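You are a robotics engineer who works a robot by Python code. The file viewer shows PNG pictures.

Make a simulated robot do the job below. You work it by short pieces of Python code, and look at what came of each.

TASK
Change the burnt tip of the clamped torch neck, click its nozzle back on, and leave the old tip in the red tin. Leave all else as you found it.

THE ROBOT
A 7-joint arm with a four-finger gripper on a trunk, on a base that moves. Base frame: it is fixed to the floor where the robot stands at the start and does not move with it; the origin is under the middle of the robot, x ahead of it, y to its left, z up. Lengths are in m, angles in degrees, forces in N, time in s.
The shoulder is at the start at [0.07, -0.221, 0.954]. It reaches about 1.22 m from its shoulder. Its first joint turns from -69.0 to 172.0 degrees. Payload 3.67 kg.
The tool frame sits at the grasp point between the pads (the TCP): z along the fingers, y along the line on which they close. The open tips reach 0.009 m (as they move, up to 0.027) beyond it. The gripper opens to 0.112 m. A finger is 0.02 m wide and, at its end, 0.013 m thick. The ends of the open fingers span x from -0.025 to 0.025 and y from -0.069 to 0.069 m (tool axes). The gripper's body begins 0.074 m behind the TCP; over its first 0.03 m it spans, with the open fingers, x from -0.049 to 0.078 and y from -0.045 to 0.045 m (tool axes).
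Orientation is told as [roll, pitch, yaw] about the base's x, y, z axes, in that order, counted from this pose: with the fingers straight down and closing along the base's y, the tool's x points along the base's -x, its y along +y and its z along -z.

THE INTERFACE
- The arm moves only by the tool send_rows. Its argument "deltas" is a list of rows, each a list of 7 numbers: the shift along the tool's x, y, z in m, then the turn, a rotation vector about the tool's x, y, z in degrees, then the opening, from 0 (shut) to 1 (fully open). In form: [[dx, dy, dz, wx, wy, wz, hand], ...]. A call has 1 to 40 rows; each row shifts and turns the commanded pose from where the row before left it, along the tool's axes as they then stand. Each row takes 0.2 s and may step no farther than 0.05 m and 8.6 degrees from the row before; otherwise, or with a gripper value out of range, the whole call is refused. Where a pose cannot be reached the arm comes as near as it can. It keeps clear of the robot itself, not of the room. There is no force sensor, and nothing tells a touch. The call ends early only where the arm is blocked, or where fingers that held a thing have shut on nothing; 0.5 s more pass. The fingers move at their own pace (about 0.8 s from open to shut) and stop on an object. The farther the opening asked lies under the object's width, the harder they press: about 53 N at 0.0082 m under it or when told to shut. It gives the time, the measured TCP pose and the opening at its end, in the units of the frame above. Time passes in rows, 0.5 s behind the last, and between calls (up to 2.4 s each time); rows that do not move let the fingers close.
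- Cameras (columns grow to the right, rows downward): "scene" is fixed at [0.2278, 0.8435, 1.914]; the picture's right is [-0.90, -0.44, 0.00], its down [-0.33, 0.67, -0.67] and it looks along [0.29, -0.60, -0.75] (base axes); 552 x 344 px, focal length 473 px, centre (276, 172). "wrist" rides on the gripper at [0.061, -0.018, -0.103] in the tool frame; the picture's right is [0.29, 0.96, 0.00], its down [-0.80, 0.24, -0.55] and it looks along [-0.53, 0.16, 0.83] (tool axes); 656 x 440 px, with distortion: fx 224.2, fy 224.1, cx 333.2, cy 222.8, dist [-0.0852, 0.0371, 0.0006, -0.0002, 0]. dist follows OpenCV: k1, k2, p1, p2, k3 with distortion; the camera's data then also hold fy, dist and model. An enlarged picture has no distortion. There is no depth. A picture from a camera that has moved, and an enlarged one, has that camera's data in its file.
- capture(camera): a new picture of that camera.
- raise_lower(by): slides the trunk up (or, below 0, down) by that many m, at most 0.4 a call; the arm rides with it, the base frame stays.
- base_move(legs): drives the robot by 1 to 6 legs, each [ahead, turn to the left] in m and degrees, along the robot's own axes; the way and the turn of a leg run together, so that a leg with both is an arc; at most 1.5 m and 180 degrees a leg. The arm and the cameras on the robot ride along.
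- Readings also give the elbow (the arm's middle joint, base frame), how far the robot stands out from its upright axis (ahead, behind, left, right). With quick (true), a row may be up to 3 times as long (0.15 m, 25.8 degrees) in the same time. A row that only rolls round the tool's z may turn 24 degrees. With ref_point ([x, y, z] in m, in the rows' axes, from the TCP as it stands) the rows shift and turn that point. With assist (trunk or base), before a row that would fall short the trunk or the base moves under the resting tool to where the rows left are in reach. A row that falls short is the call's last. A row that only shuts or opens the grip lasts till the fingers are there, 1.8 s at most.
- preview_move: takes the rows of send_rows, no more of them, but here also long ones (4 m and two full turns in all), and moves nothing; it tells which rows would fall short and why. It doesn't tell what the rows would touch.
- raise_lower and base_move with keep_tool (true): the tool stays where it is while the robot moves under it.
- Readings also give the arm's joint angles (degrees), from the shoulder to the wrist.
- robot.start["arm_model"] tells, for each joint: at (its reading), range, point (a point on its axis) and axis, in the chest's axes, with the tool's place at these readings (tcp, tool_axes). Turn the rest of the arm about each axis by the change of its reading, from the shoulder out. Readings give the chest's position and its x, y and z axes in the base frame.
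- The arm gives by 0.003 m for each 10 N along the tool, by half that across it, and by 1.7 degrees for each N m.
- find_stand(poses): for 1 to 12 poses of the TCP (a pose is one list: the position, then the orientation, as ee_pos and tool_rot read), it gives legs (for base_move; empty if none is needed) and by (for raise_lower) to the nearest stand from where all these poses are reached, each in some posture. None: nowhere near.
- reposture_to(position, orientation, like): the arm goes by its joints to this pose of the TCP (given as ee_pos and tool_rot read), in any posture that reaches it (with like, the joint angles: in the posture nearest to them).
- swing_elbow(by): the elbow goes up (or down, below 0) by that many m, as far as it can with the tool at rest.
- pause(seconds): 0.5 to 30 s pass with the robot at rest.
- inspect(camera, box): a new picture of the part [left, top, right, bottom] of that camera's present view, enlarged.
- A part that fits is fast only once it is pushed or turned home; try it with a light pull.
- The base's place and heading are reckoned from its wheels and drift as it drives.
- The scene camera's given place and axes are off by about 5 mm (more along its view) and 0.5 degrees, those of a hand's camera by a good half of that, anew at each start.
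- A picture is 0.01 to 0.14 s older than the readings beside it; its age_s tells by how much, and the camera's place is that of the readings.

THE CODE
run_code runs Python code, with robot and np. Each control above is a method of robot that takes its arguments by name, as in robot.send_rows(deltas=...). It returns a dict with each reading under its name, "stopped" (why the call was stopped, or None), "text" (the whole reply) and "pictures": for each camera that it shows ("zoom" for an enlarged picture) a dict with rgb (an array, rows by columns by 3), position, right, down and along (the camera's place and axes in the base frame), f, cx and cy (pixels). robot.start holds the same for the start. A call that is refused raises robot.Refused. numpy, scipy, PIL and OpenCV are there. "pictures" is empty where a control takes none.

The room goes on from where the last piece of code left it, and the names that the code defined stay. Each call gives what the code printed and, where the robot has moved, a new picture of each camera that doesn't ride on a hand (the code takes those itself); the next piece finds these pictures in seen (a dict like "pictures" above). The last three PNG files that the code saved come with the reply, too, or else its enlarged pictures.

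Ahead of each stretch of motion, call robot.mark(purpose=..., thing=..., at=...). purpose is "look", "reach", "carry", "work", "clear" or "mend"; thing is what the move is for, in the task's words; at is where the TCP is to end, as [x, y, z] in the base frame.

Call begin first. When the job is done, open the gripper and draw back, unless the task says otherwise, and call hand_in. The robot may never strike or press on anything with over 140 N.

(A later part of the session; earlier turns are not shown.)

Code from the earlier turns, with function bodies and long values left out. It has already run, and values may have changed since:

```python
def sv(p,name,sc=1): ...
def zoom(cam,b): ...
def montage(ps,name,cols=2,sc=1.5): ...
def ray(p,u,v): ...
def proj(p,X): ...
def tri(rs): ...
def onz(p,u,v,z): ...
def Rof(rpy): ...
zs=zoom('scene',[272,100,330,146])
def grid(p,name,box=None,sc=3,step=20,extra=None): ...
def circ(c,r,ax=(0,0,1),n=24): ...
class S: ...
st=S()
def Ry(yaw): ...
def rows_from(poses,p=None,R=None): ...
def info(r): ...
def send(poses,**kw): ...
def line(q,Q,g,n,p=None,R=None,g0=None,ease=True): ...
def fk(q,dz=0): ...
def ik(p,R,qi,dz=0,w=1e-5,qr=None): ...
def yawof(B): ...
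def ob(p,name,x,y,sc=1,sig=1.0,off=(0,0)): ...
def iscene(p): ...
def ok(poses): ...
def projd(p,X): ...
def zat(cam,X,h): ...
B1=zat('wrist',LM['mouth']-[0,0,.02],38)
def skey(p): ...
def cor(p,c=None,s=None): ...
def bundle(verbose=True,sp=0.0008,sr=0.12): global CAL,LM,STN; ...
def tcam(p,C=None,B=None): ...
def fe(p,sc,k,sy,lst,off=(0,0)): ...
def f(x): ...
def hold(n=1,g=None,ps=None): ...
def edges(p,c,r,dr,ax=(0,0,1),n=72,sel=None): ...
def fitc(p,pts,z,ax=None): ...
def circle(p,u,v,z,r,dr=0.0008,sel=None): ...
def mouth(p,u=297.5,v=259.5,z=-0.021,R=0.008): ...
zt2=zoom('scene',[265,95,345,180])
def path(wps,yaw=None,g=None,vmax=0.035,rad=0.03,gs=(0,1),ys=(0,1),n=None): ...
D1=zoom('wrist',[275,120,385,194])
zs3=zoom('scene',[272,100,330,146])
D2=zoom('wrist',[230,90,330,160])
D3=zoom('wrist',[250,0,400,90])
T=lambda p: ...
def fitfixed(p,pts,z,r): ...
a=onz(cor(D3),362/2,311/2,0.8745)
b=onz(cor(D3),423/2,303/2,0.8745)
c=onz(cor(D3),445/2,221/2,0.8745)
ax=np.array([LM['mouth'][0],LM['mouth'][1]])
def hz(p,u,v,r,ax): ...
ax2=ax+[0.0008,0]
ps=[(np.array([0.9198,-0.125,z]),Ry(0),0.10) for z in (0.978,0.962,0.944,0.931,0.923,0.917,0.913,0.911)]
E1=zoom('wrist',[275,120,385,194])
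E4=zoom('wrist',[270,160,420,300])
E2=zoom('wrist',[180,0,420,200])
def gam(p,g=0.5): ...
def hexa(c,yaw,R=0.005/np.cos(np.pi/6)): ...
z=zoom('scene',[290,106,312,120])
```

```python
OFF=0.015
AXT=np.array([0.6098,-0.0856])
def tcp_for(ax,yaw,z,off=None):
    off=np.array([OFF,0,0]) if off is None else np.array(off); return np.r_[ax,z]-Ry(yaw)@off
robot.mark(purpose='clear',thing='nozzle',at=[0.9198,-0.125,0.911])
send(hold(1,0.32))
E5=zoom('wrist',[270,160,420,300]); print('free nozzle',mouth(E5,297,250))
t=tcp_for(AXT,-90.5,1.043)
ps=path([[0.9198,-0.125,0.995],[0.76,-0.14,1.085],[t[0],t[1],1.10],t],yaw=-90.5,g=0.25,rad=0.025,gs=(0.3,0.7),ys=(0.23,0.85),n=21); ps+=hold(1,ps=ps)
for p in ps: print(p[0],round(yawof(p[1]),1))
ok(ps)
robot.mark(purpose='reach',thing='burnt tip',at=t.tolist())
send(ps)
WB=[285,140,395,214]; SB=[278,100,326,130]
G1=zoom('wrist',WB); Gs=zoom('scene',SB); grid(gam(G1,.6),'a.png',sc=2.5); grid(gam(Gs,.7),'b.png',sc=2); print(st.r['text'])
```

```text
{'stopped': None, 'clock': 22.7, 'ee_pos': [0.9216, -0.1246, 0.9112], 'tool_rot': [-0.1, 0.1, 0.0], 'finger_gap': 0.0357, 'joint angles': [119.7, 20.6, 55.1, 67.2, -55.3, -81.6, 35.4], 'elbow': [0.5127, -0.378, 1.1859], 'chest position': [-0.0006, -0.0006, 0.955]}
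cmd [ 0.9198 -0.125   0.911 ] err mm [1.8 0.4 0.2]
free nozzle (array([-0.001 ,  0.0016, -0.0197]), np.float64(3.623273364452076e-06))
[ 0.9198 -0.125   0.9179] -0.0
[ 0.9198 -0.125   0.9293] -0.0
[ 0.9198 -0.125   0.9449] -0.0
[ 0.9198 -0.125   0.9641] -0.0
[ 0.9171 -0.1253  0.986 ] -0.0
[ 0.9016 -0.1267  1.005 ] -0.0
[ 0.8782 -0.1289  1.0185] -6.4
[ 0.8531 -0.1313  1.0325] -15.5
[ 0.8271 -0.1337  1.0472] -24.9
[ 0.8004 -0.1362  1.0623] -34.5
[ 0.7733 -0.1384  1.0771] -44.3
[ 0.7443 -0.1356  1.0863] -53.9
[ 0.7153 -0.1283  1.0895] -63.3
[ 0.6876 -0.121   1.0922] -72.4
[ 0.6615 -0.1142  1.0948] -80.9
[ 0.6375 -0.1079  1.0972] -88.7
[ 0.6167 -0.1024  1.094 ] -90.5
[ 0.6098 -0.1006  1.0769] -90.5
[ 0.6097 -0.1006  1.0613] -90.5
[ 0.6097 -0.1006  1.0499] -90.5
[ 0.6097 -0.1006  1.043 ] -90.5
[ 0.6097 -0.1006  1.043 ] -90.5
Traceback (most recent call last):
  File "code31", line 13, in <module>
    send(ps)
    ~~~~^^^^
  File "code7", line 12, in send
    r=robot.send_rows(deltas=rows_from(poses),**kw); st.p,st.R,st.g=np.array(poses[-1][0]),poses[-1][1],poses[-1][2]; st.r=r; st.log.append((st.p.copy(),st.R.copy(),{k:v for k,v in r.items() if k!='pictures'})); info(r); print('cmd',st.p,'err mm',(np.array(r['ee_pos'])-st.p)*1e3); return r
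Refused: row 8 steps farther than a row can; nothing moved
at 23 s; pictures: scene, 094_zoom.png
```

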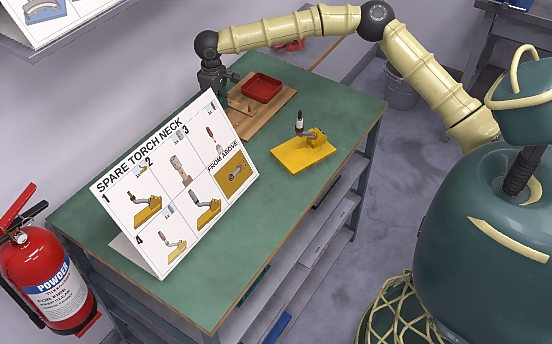

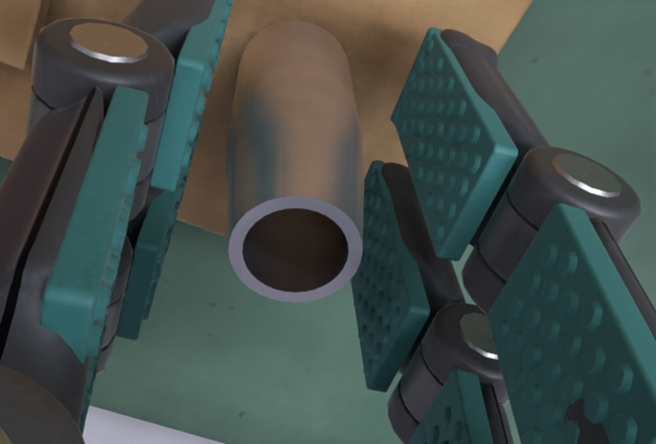

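```python
ps=path([[0.9198,-0.125,0.995],[0.76,-0.14,1.085],[t[0],t[1],1.10],t],yaw=-90.5,g=0.25,rad=0.025,gs=(0.3,0.7),ys=(0.21,0.87),n=23); ps+=hold(1,ps=ps)
print(np.abs(np.array(rows_from(ps))).max(0)); ok(ps)
robot.mark(purpose='reach',thing='burnt tip',at=t.tolist())
send(ps)
WB=[285,140,395,214]; SB=[278,100,326,130]
G1=zoom('wrist',WB); Gs=zoom('scene',SB); grid(gam(G1,.6),'a.png',sc=2.5); grid(gam(Gs,.7),'b.png',sc=2); print(st.r['text'])
```

```text
[0.0223 0.0206 0.0198 0.     0.     8.342  0.32  ]
{'stopped': None, 'clock': 27.7, 'ee_pos': [0.6096, -0.1018, 1.0425], 'tool_rot': [-0.2, 0.0, -90.6], 'finger_gap': 0.0267, 'joint angles': [156.8, 26.8, 41.7, 110.0, -36.7, -72.7, 138.8], 'elbow': [0.2808, -0.4338, 1.3819], 'chest position': [0.0004, 0.0003, 0.9534]}
cmd [ 0.6097 -0.1006  1.043 ] err mm [-0.0691 -1.2006 -0.5   ]
clock: 27.7
ee_pos: [0.6096, -0.1018, 1.0425]
tool_rot: [-0.2, 0.0, -90.6]
finger_gap: 0.0267
joint angles: [156.8, 26.8, 41.7, 110.0, -36.7, -72.7, 138.8]
elbow: [0.2808, -0.4338, 1.3819]
joints allow a turn about the tool's z of: [60.0, -340.0]
trunk travel left (down, up): [-0.402, 0.438]
robot x, y, heading: [-0.0024, -0.0009, 0.3]
stands out: [0.673, 0.28, 0.3, 0.528]
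chest position: [0.0004, 0.0003, 0.9534]
chest axes: [[1.0, 0.0, -0.0003], [0.0, 1.0, 0.0005], [0.0003, -0.0005, 1.0]]
at 28 s; pictures: scene, a.png, b.png
```

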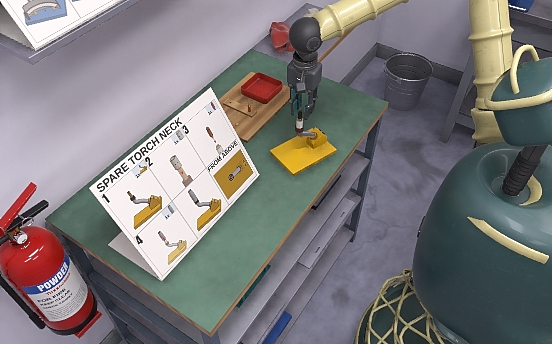

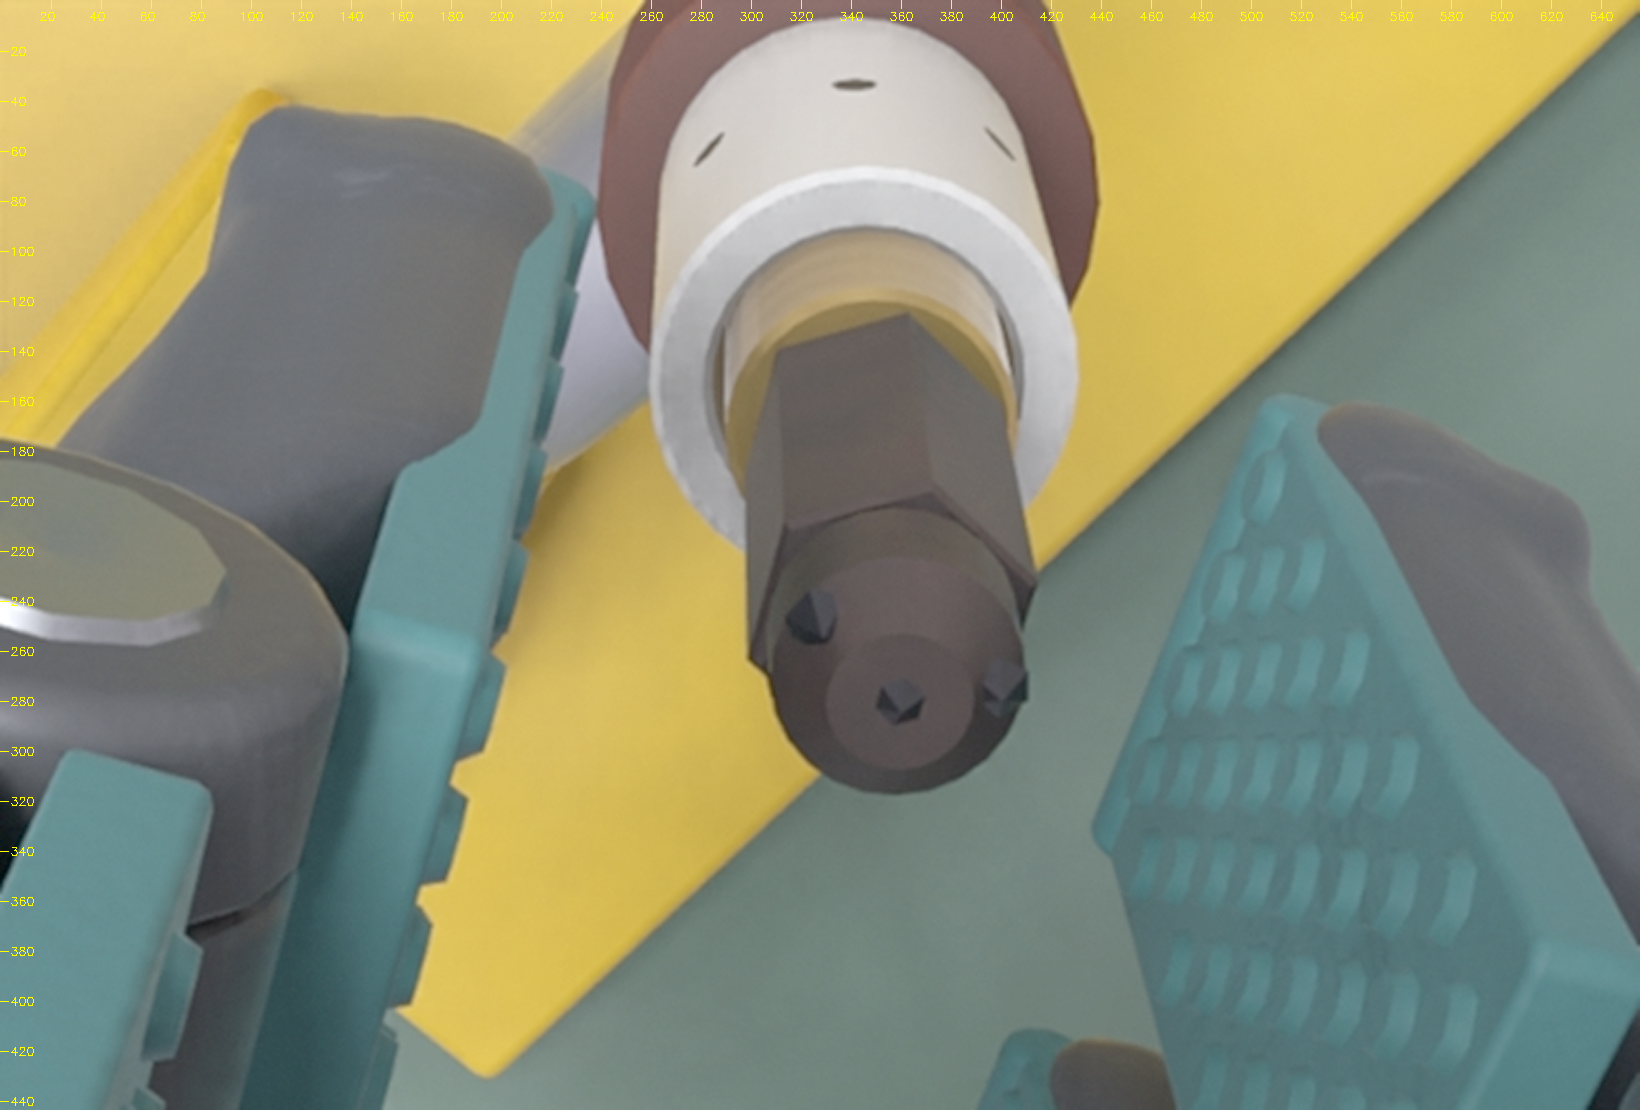

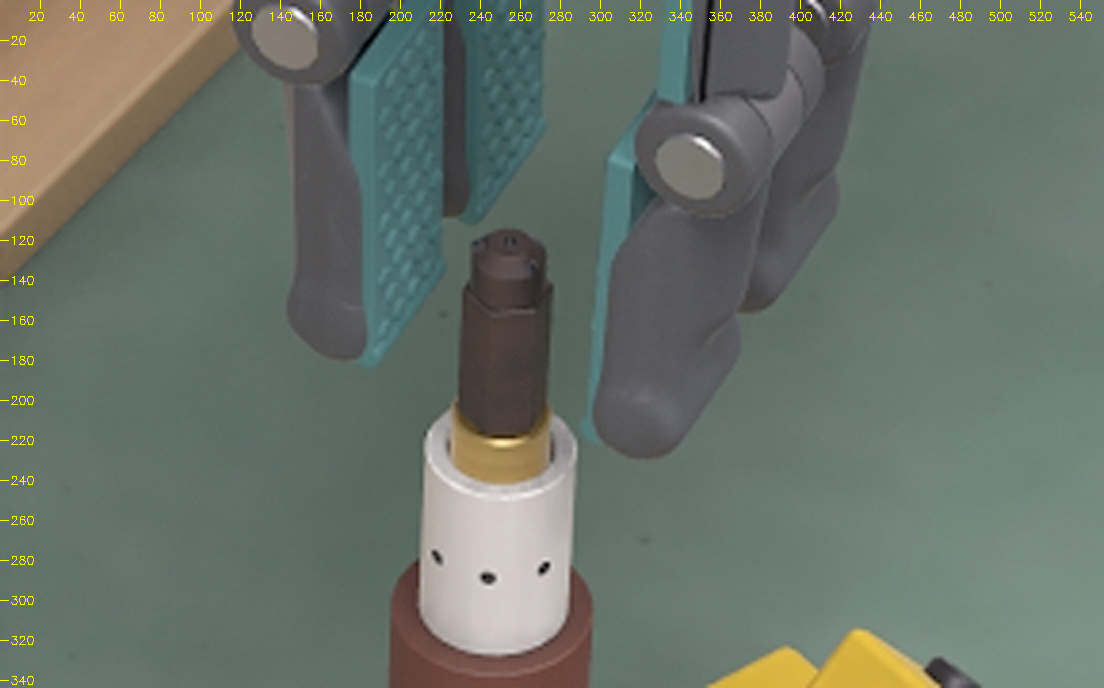

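```python
q=T(G1)
print('top',onz(q,900/2.5,701/2.5,0.005))
for z in (0.036,0.038,0.040): print('sleeve inner',circle(q,346,152,z,0.0070,dr=0.0004,sel=lambda a:a<200 or a>340)[:3],'outer',circle(q,346,152,z,0.0094,dr=0.0004,sel=lambda a:a<220 or a>320)[:3])
H=np.array([onz(q,u/2.5,v/2.5,0.0316) for u,v in [(779,352),(908,313),(1003,402)]]); print(H,np.linalg.norm(np.diff(H,axis=0),axis=1),[np.degrees(np.arctan2(d[1],d[0])) for d in np.diff(H,axis=0)],H[0]+H[2]-H[1])
H=np.array([onz(q,u/2.5,v/2.5,0.0118) for u,v in [(749,660),(786,526),(933,490),(1037,580)]]); print(H,np.linalg.norm(np.diff(H,axis=0),axis=1),[np.degrees(np.arctan2(d[1],d[0])) for d in np.diff(H,axis=0)],(H[0]+H[3])/2)
# finger ends by the scene camera
P=np.array(st.r['ee_pos']);R=Rof(st.r['tool_rot'])
for a,b in [((1268,400),(378,365)),((1091,832),(446,270)),((597,205),(581,432))]:
    X,e=tri([ray(cor(G1),a[0]/2.5,a[1]/2.5),ray(cor(Gs),b[0]/2,b[1]/2)]); print(X,e,R.T@(X-P))
X,e=tri([ray(cor(G1),900/2.5,701/2.5),ray(cor(Gs),510/2,243/2)]); print('tip',X,e,R.T@(X-P))
X,e=tri([ray(cor(G1),908/2.5,313/2.5),ray(cor(Gs),485/2,434/2)]); print('hexbot',X,e,R.T@(X-P))
print(R.T@(G1['position']-P))
```

```text
top [0.0161 0.0025 0.005 ]
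sleeve inner (array([0.0167, 0.0021, 0.036 ]), np.float64(0.0069632909291121895), np.float64(9.355378537635219e-06)) outer (array([0.0169, 0.002 , 0.036 ]), np.float64(0.009275022792035665), np.float64(1.3608497323409907e-05))
sleeve inner (array([0.0161, 0.0023, 0.038 ]), np.float64(0.007059083769327504), np.float64(1.1824213029452274e-05)) outer (array([0.0162, 0.0023, 0.038 ]), np.float64(0.009409519262195345), np.float64(1.4727443018112615e-05))
sleeve inner (array([0.0155, 0.0026, 0.04  ]), np.float64(0.007162378203379752), np.float64(8.575789641985729e-06)) outer (array([0.0156, 0.0026, 0.04  ]), np.float64(0.009542703264185952), np.float64(1.7352867528222862e-05))
[[ 0.0185 -0.0024  0.0316]
 [ 0.0216  0.0023  0.0316]
 [ 0.0192  0.0073  0.0316]] [0.0056 0.0056] [np.float64(56.01529242384217), np.float64(115.78637876544796)] [0.0161 0.0027 0.0316]
[[ 0.0132 -0.0022  0.0118]
 [ 0.0186 -0.0025  0.0118]
 [ 0.0215  0.0022  0.0118]
 [ 0.0193  0.0071  0.0118]] [0.0054 0.0055 0.0053] [np.float64(-2.7150591091874023), np.float64(58.72399666325534), np.float64(114.33627942059253)] [0.0162 0.0024 0.0118]
[ 0.6255 -0.0783  1.0166] [0.0002 0.0002] [0.0237 0.0158 0.0258]
[ 0.6255 -0.0987  1.0159] [0.0001 0.0001] [0.0032 0.0159 0.0266]
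[ 0.5978 -0.0782  1.0164] [0.0001 0.0001] [ 0.0234 -0.012   0.0261]
tip [ 0.6123 -0.0876  1.0341] [0. 0.] [0.0142 0.0026 0.0084]
hexbot [ 0.6119 -0.0814  1.0079] [0. 0.] [0.0204 0.0022 0.0346]
[ 0.0608 -0.0186 -0.1037]
at 28 s; pictures: none, as the robot has not moved
```

```python
AXT=np.array([0.6102,-0.0857])
t=tcp_for(AXT,-86.5,1.0412)
robot.mark(purpose='reach',thing='burnt tip',at=t.tolist())
send([(t,Ry(-86.5),0.17),(t,Ry(-86.5),0.11),(t,Ry(-86.5),0.0)])
def look(name='a.png',g=.6):
    a=zoom('wrist',WB); b=zoom('scene',SB); montage([grid(gam(a,g),None,sc=1.5),grid(gam(b,.7),None,sc=1.78)],name,sc=1); return a,b
G2,Gs2=look(); grid(gam(G2,.6),'b.png',box=[200,0,500,400],sc=3);
```

```text
{'stopped': None, 'clock': 28.8, 'ee_pos': [0.6119, -0.1015, 1.0419], 'tool_rot': [0.0, 0.0, -86.7], 'finger_gap': 0.011, 'joint angles': [156.2, 27.2, 42.2, 110.0, -37.5, -72.8, 135.4], 'elbow': [0.2844, -0.4387, 1.3741], 'chest position': [0.0005, 0.0003, 0.9535]}
cmd [ 0.6111 -0.1007  1.0412] err mm [ 0.7843 -0.828   0.7   ]
at 29 s; pictures: scene, a.png, b.png
```

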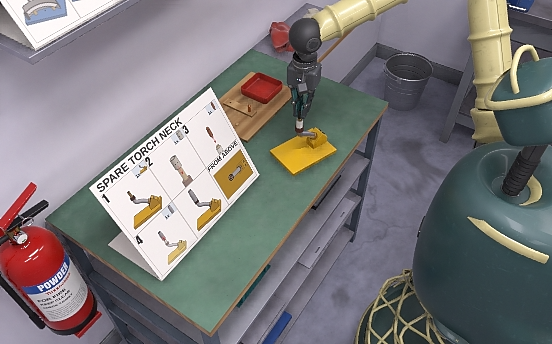

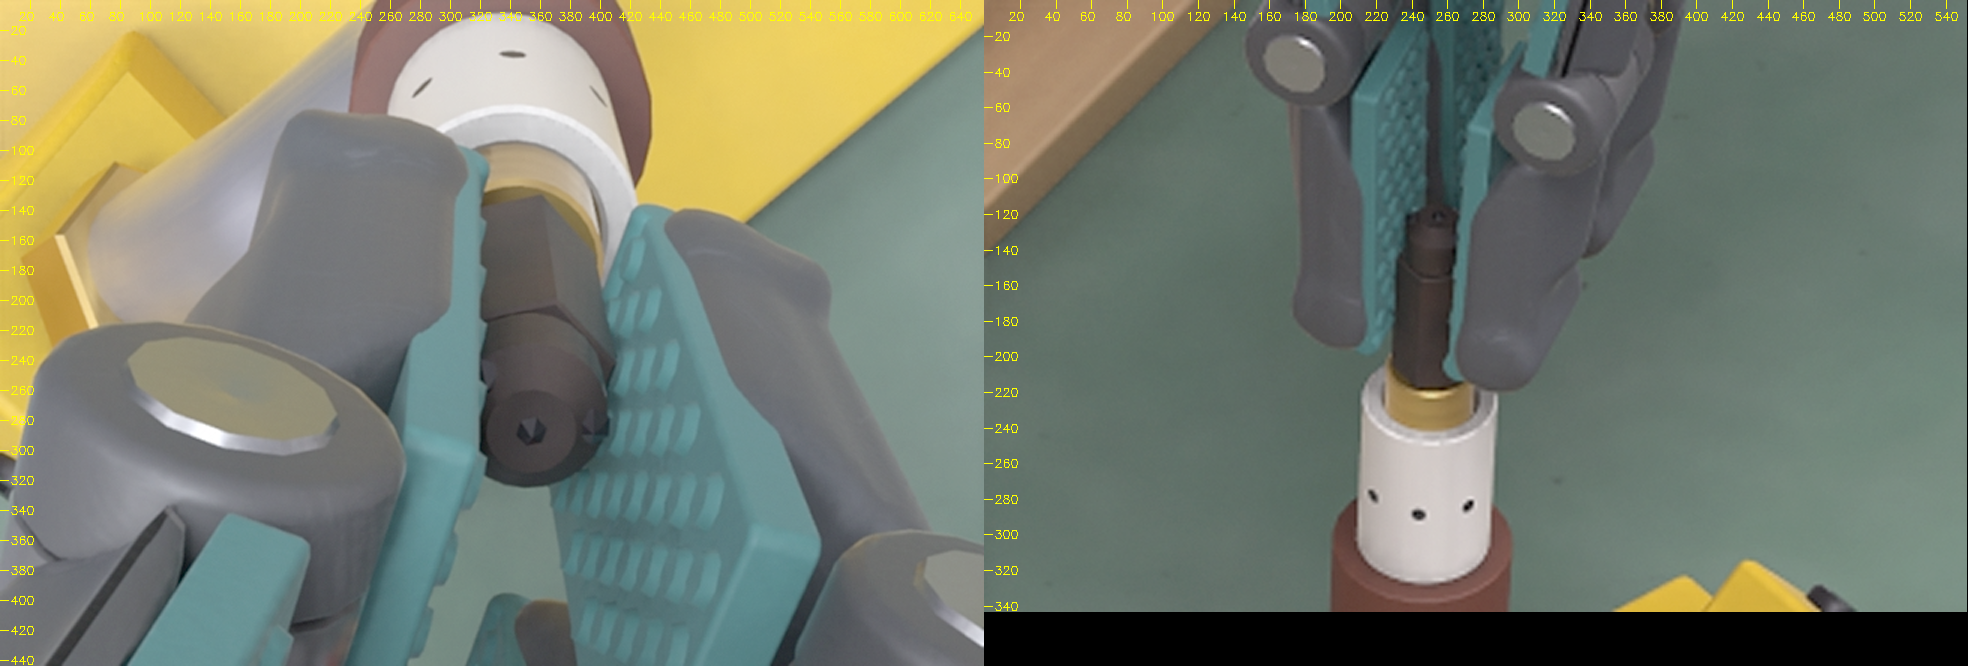

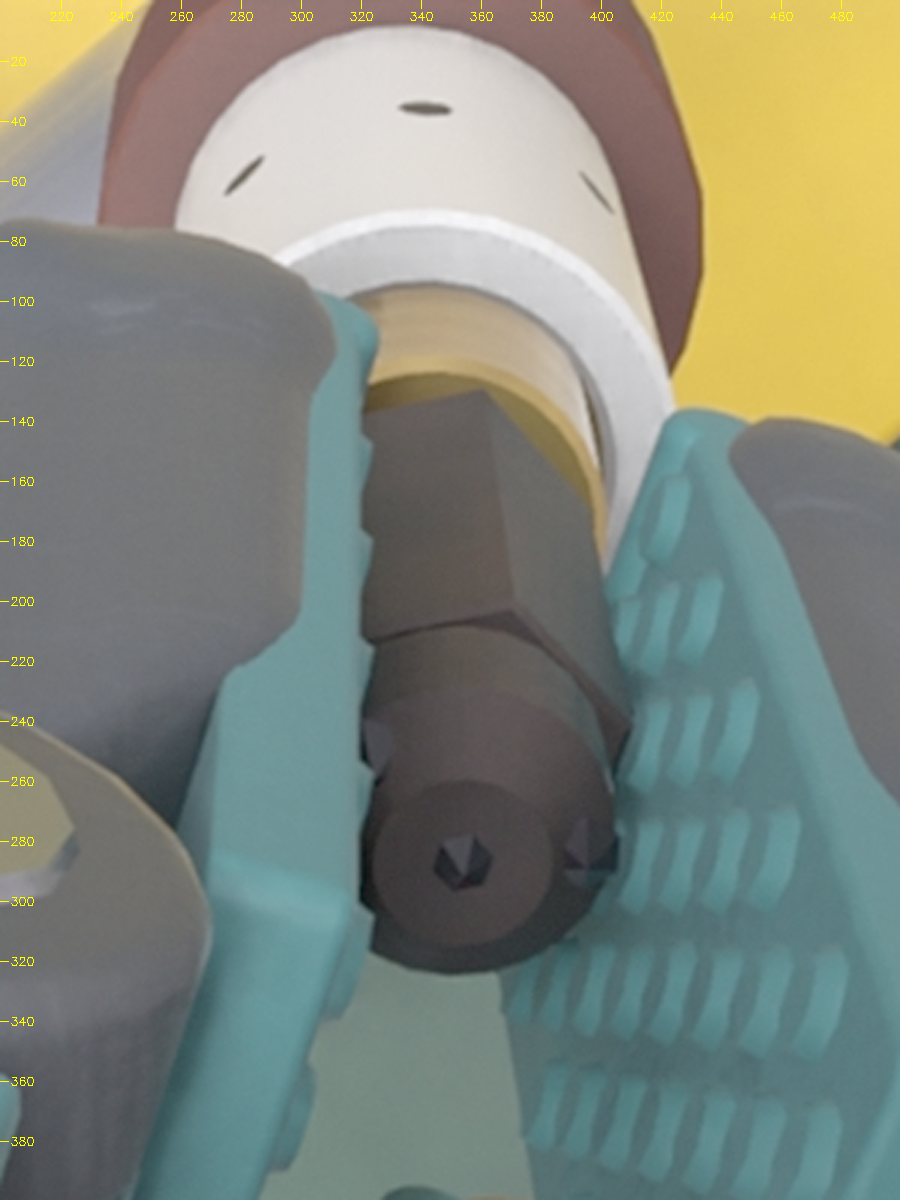

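```python
print('top',onz(T(G2),354,287,0.004))
def screw(y0,y1,z0,z1,g,step=8.4,ax=None,off=None):
    n=int(np.ceil(abs(y1-y0)/step)); ax=AXT if ax is None else ax
    return [(tcp_for(ax,y0+(y1-y0)*i/n,z0+(z1-z0)*i/n,off),Ry(y0+(y1-y0)*i/n),g) for i in range(1,n+1)]
robot.mark(purpose='work',thing='burnt tip',at=tcp_for(AXT,3.5,1.0416).tolist())
send(screw(-86.5,-78.5,1.0412,1.0412,0,step=4)+screw(-78.5,3.5,1.0412,1.0416,0))
G3,Gs3=look()
def plate(ref=None):
    z=zoom('scene',[265,95,345,180]); ref=zt2 if ref is None else ref
    d=np.clip(128+2*(z['rgb'].astype(int)-ref['rgb']),0,255).astype(np.uint8); montage([z,d],'p.png',sc=1.3); return z
zt3=plate()
```

```text
top [0.0157 0.002  0.004 ]
{'stopped': None, 'clock': 31.8, 'ee_pos': [0.625, -0.0837, 1.0412], 'tool_rot': [-0.1, -0.3, 3.5], 'finger_gap': 0.011, 'joint angles': [141.2, 34.3, 61.8, 107.8, -50.1, -83.6, 57.1], 'elbow': [0.3635, -0.4877, 1.2927], 'chest position': [0.0008, 0.0008, 0.9539]}
cmd [ 0.6252 -0.0848  1.0416] err mm [-0.172   1.0843 -0.4   ]
at 32 s; pictures: scene, a.png, p.png
```

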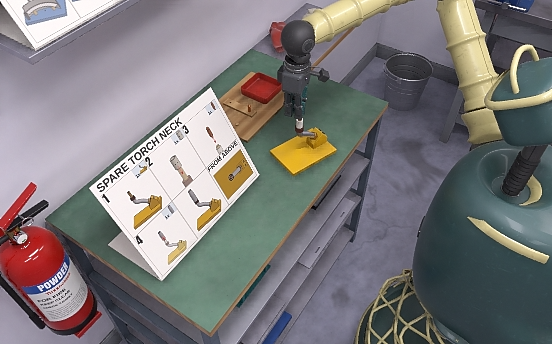

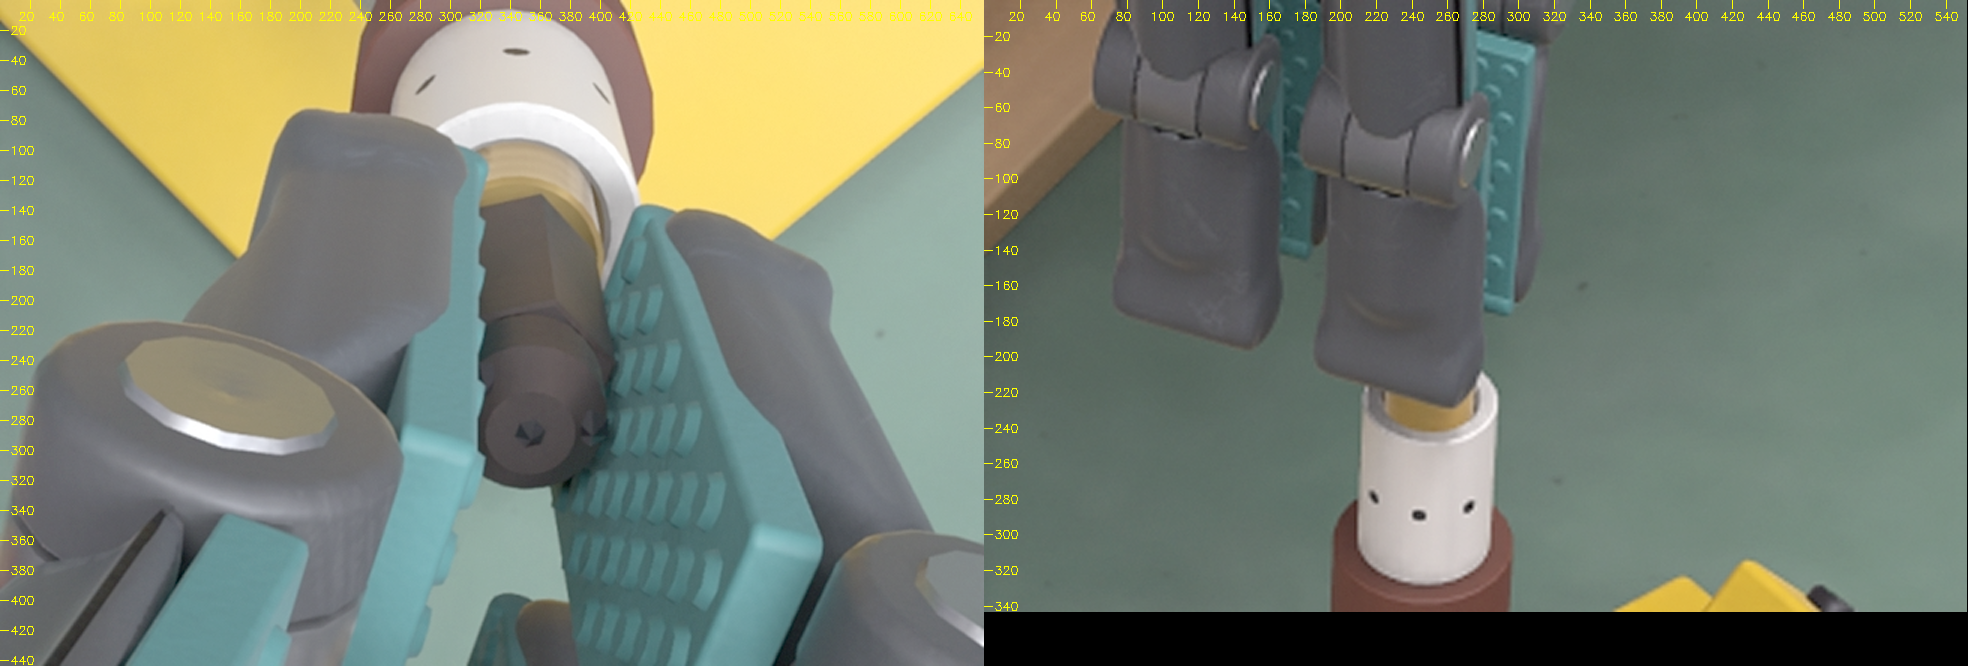

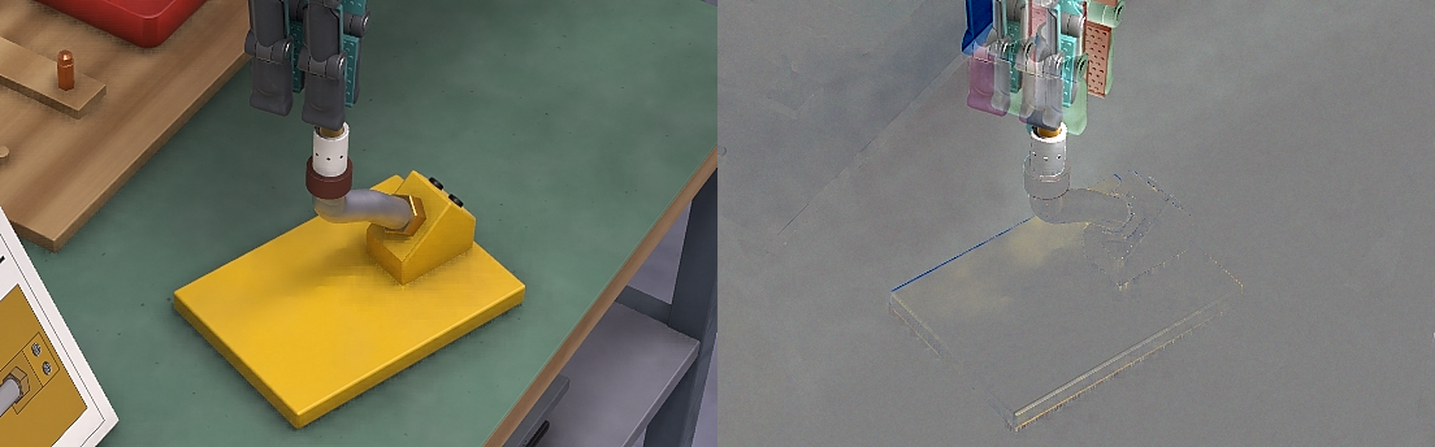

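```python
def sleeve(p,u=345,v=155,z=0.037):
    q=T(p); c=onz(q,u,v,z); out=[]
    for r,dr in ((0.0094,0.0008),(0.00706,0.0004)):
        for k in range(2):
            pts=edges(q,c,r,dr if k==0 else 0.0003,n=144,sel=lambda a:25<a<108); c,e=fitfixed(q,pts,z,r)
        out.append(c*1e3)
    return out
print(sleeve(G2),sleeve(G3))
OFF=0.0155
ps=screw(3.5,213.5,1.0416,1.0430,0); ok(ps)
robot.mark(purpose='work',thing='burnt tip',at=ps[-1][0].tolist())
send(ps); print(st.r['text'])
G4,Gs4=look(); zt4=plate(zt3); print(sleeve(G4))
montage([grid(gam(g,.7),None,box=[270,40,450,240],sc=3.5) for g in (G2,G3,G4)],'b.png',cols=3,sc=1)
```

```text
[array([15.791 ,  2.4677, 37.    ]), array([15.8858,  1.7985, 37.    ])] [array([16.2423,  1.9143, 37.    ]), array([16.0881,  1.9361, 37.    ])]
{'stopped': None, 'clock': 37.1, 'ee_pos': [0.5969, -0.0944, 1.0415], 'tool_rot': [-0.2, 0.0, -146.7], 'finger_gap': 0.011, 'joint angles': [118.3, 41.0, 92.6, 111.6, -61.9, -101.0, -139.5], 'elbow': [0.4333, -0.5362, 1.1506], 'chest position': [0.0007, 0.0007, 0.9534]}
cmd [ 0.5973 -0.0943  1.043 ] err mm [-0.3748 -0.145  -1.5   ]
clock: 37.1
ee_pos: [0.5969, -0.0944, 1.0415]
tool_rot: [-0.2, 0.0, -146.7]
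finger_gap: 0.011
joint angles: [118.3, 41.0, 92.6, 111.6, -61.9, -101.0, -139.5]
elbow: [0.4333, -0.5362, 1.1506]
joints allow a turn about the tool's z of: [360.0, -40.0]
trunk travel left (down, up): [-0.402, 0.438]
robot x, y, heading: [-0.0024, -0.0009, 0.3]
stands out: [0.66, 0.28, 0.3, 0.614]
chest position: [0.0007, 0.0007, 0.9534]
chest axes: [[1.0, 0.0001, -0.0006], [-0.0001, 1.0, 0.0], [0.0006, 0.0, 1.0]]
[array([15.7641,  2.289 , 37.    ]), array([15.5305,  2.0923, 37.    ])]
at 37 s; pictures: scene, a.png, p.png, b.png
```

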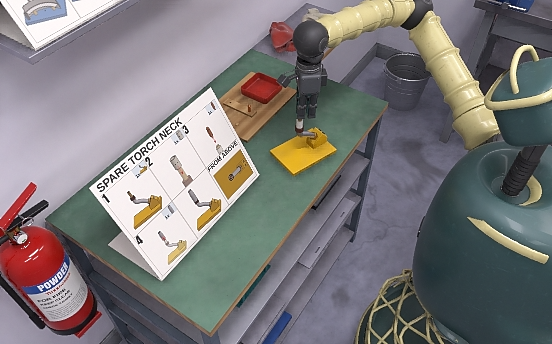

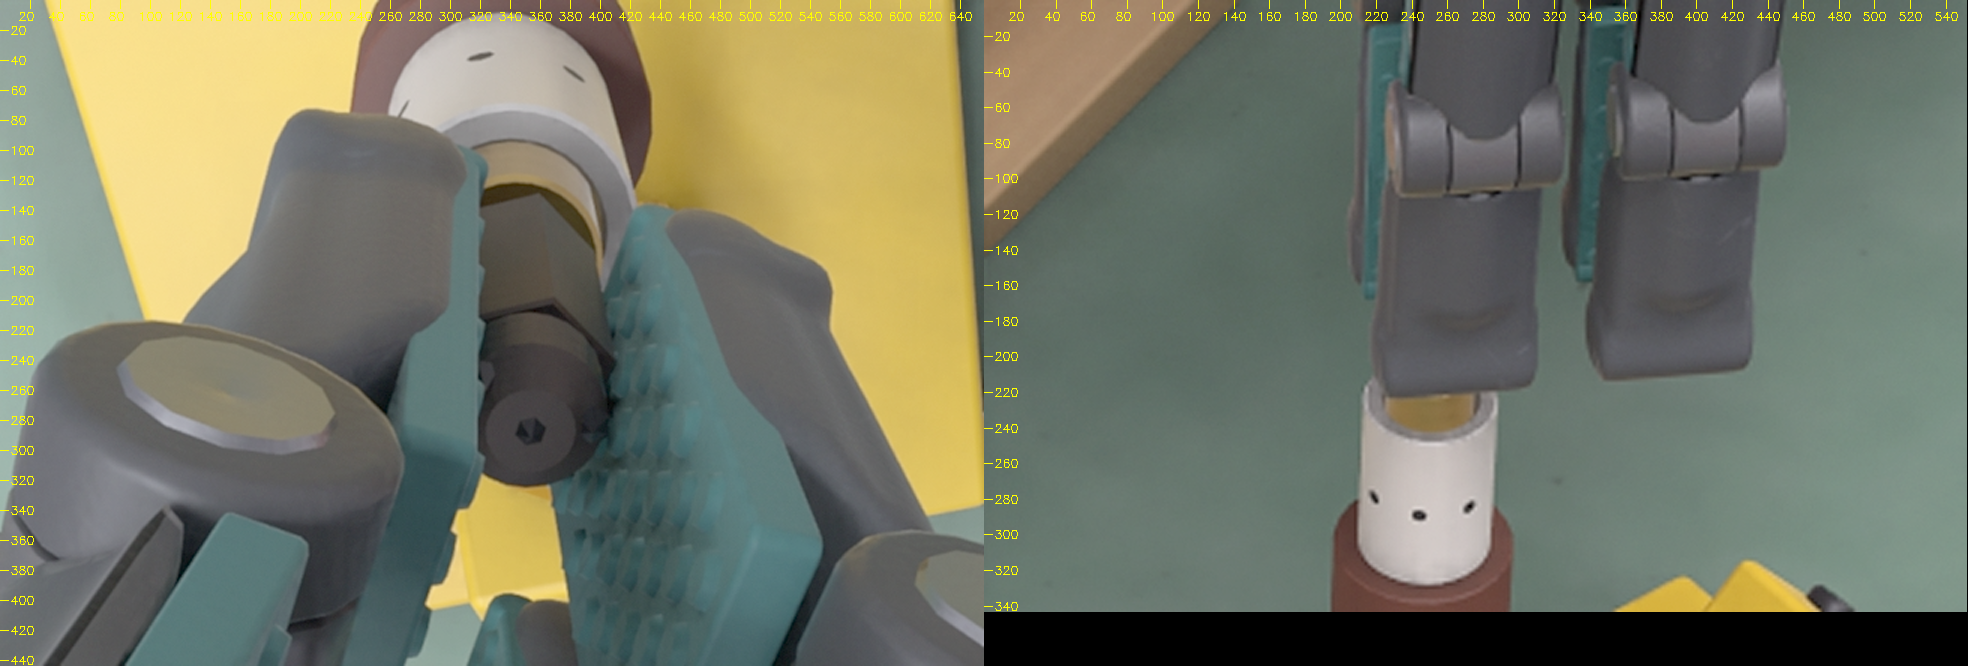

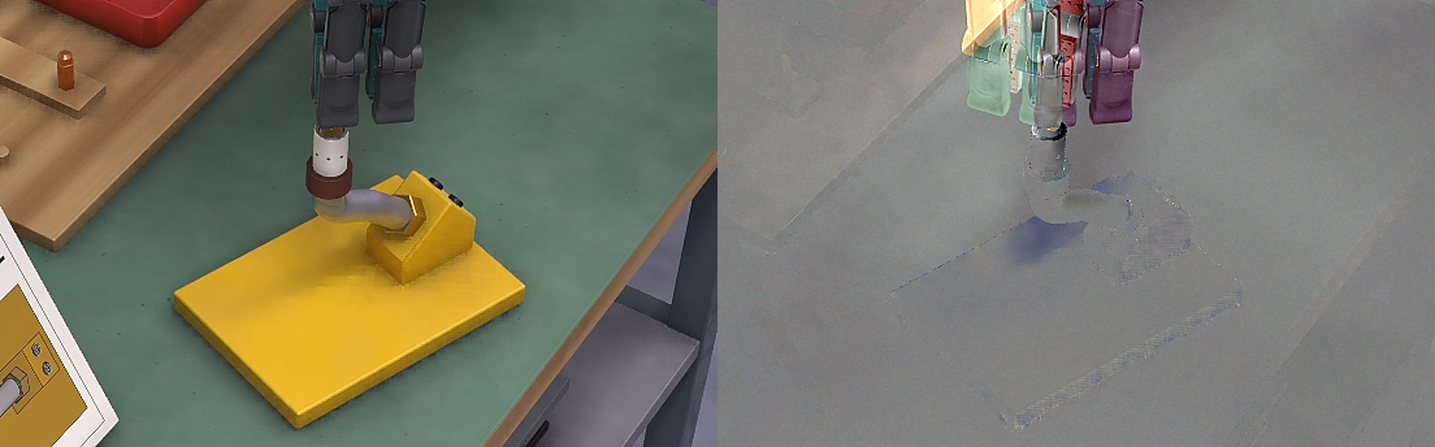

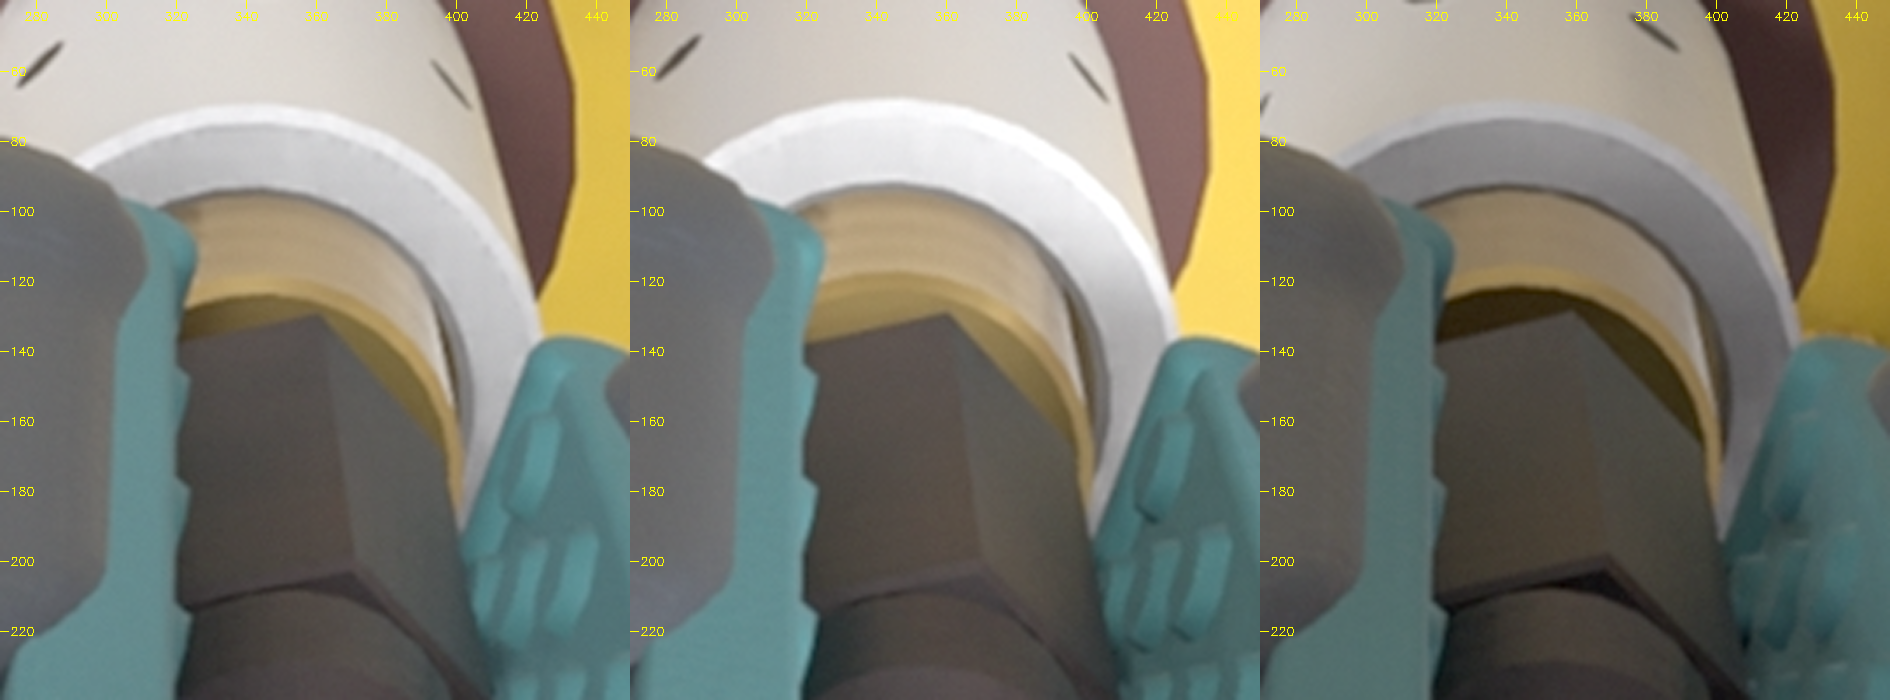

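```python
t=tcp_for(AXT,213.5,1.0458)
robot.mark(purpose='work',thing='burnt tip',at=t.tolist())
send(line(t,Ry(213.5),0,2,ease=False))
G5,Gs5=look(); zt5=plate(zt4); print(sleeve(G5))
montage([grid(gam(g,.7),None,box=[270,40,450,240],sc=3.5) for g in (G2,G4,G5)],'b.png',cols=3,sc=1)
```

```text
{'stopped': None, 'clock': 37.8, 'ee_pos': [0.5981, -0.0947, 1.0413], 'tool_rot': [-0.3, 0.0, -146.3], 'finger_gap': 0.011, 'joint angles': [118.3, 41.0, 92.6, 111.4, -61.7, -101.2, -140.0], 'elbow': [0.4333, -0.5362, 1.1506], 'chest position': [0.0009, 0.0007, 0.9532]}
cmd [ 0.5973 -0.0943  1.0458] err mm [ 0.8252 -0.445  -4.5   ]
[array([15.7694,  2.2338, 37.    ]), array([15.7345,  1.5465, 37.    ])]
at 38 s; pictures: scene, a.png, p.png, b.png
```

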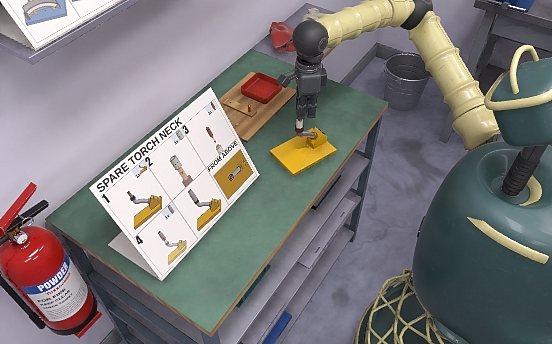

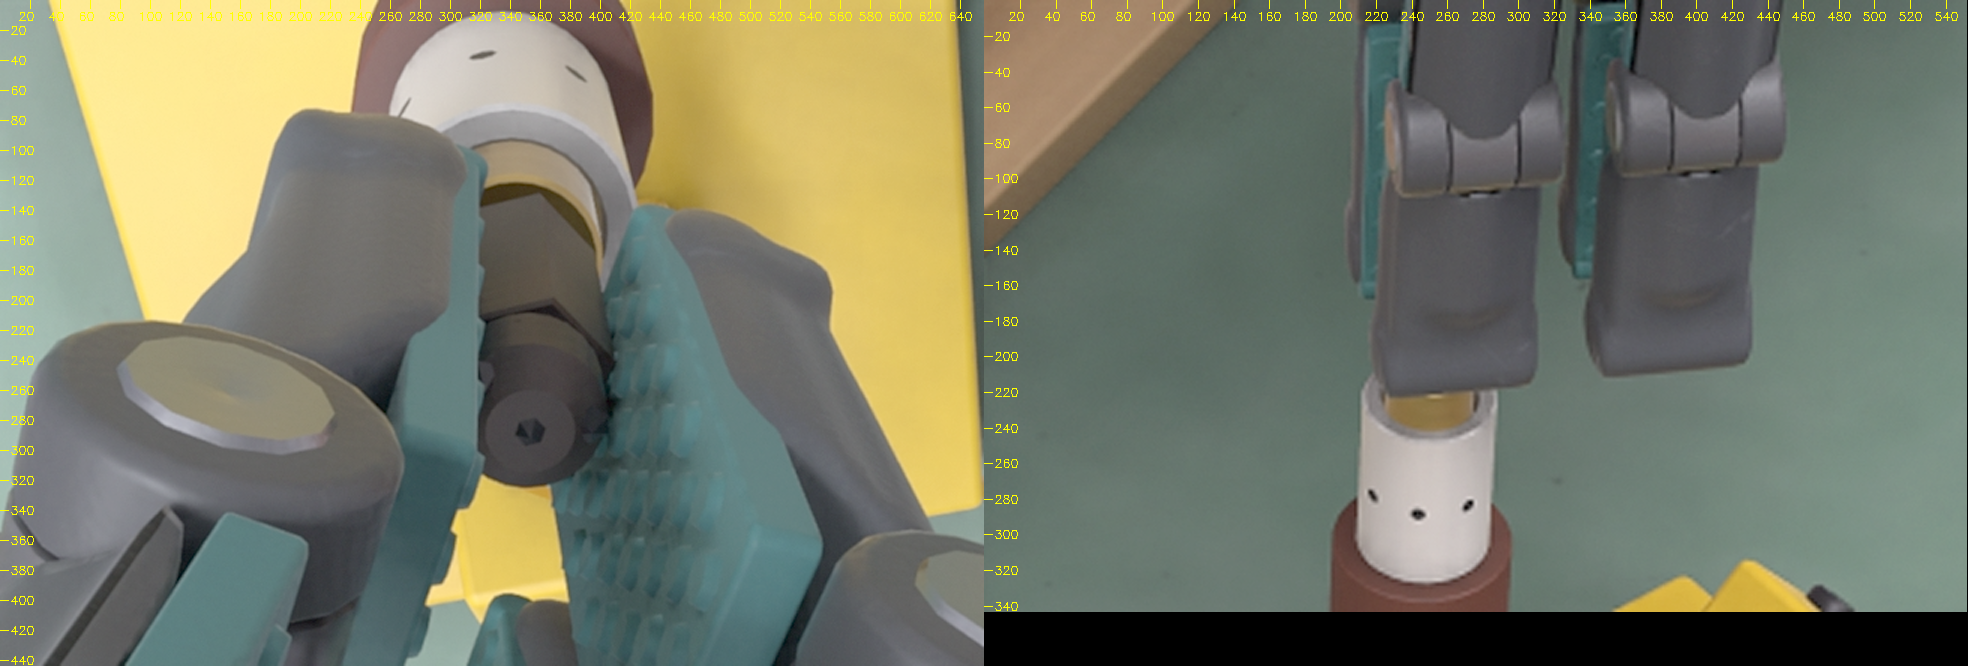

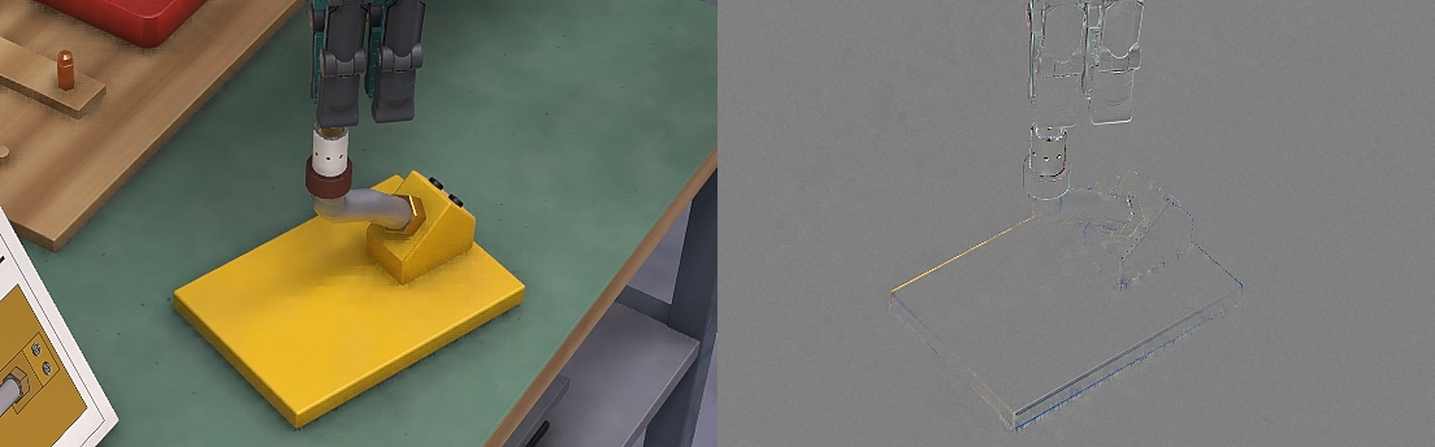

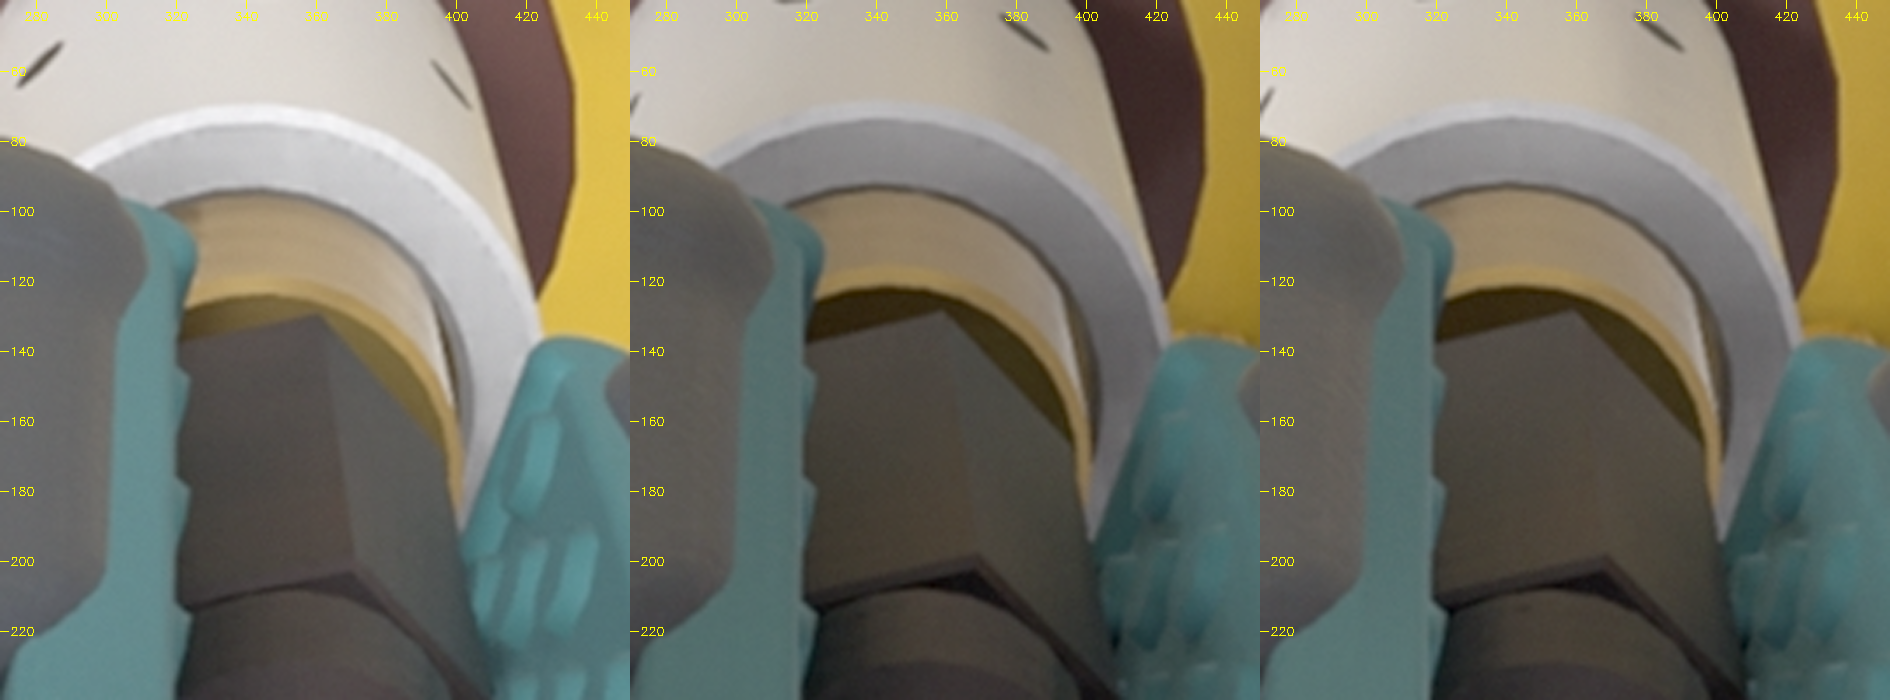

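```python
ps=screw(213.5,243.5,1.0435,1.0420,0); ps+=hold(1,0.22,ps); ok(ps)
robot.mark(purpose='work',thing='burnt tip',at=ps[-1][0].tolist())
send(ps)
def roll(y0,y1,g,step=23.0):
    n=int(np.ceil(abs(y1-y0)/step))+1; w=np.ones(n); w[0]=w[-1]=0.5; d=-(y1-y0)*w/w.sum()
    rows=[[0,0,0,0,0,float(a),float(g)] for a in d]
    pv=robot.preview_move(deltas=rows,ref_point=[OFF,0,0])
    if 'would fall short' in pv: raise RuntimeError(pv['text'])
    r=robot.send_rows(deltas=rows,ref_point=[OFF,0,0])
    c=st.p+st.R@[OFF,0,0]; st.R=Ry(y1); st.p=c-st.R@[OFF,0,0]; st.g=g; st.r=r; st.log.append((st.p.copy(),st.R.copy(),{k:v for k,v in r.items() if k!='pictures'})); info(r); print('cmd',st.p,'err mm',(np.array(r['ee_pos'])-st.p)*1e3)
G6,Gs6=look('b.png')
robot.mark(purpose='reach',thing='burnt tip',at=tcp_for(AXT,-116.5,1.042).tolist())
try:
    roll(243.5,-116.5,0.22); G7,Gs7=look()
except Exception as e: print(repr(e))
```

```text
{'stopped': None, 'clock': 39.4, 'ee_pos': [0.6026, -0.1004, 1.043], 'tool_rot': [-0.2, 0.2, -116.8], 'finger_gap': 0.0249, 'joint angles': [114.7, 41.1, 96.8, 110.9, -63.6, -103.9, -168.9], 'elbow': [0.445, -0.5364, 1.1334], 'chest position': [0.0003, 0.0004, 0.9537]}
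cmd [ 0.6033 -0.0996  1.042 ] err mm [-0.6839 -0.8285  1.    ]
Refused('row 1 steps farther than a row can; nothing moved')
at 39 s; pictures: scene, b.png
```

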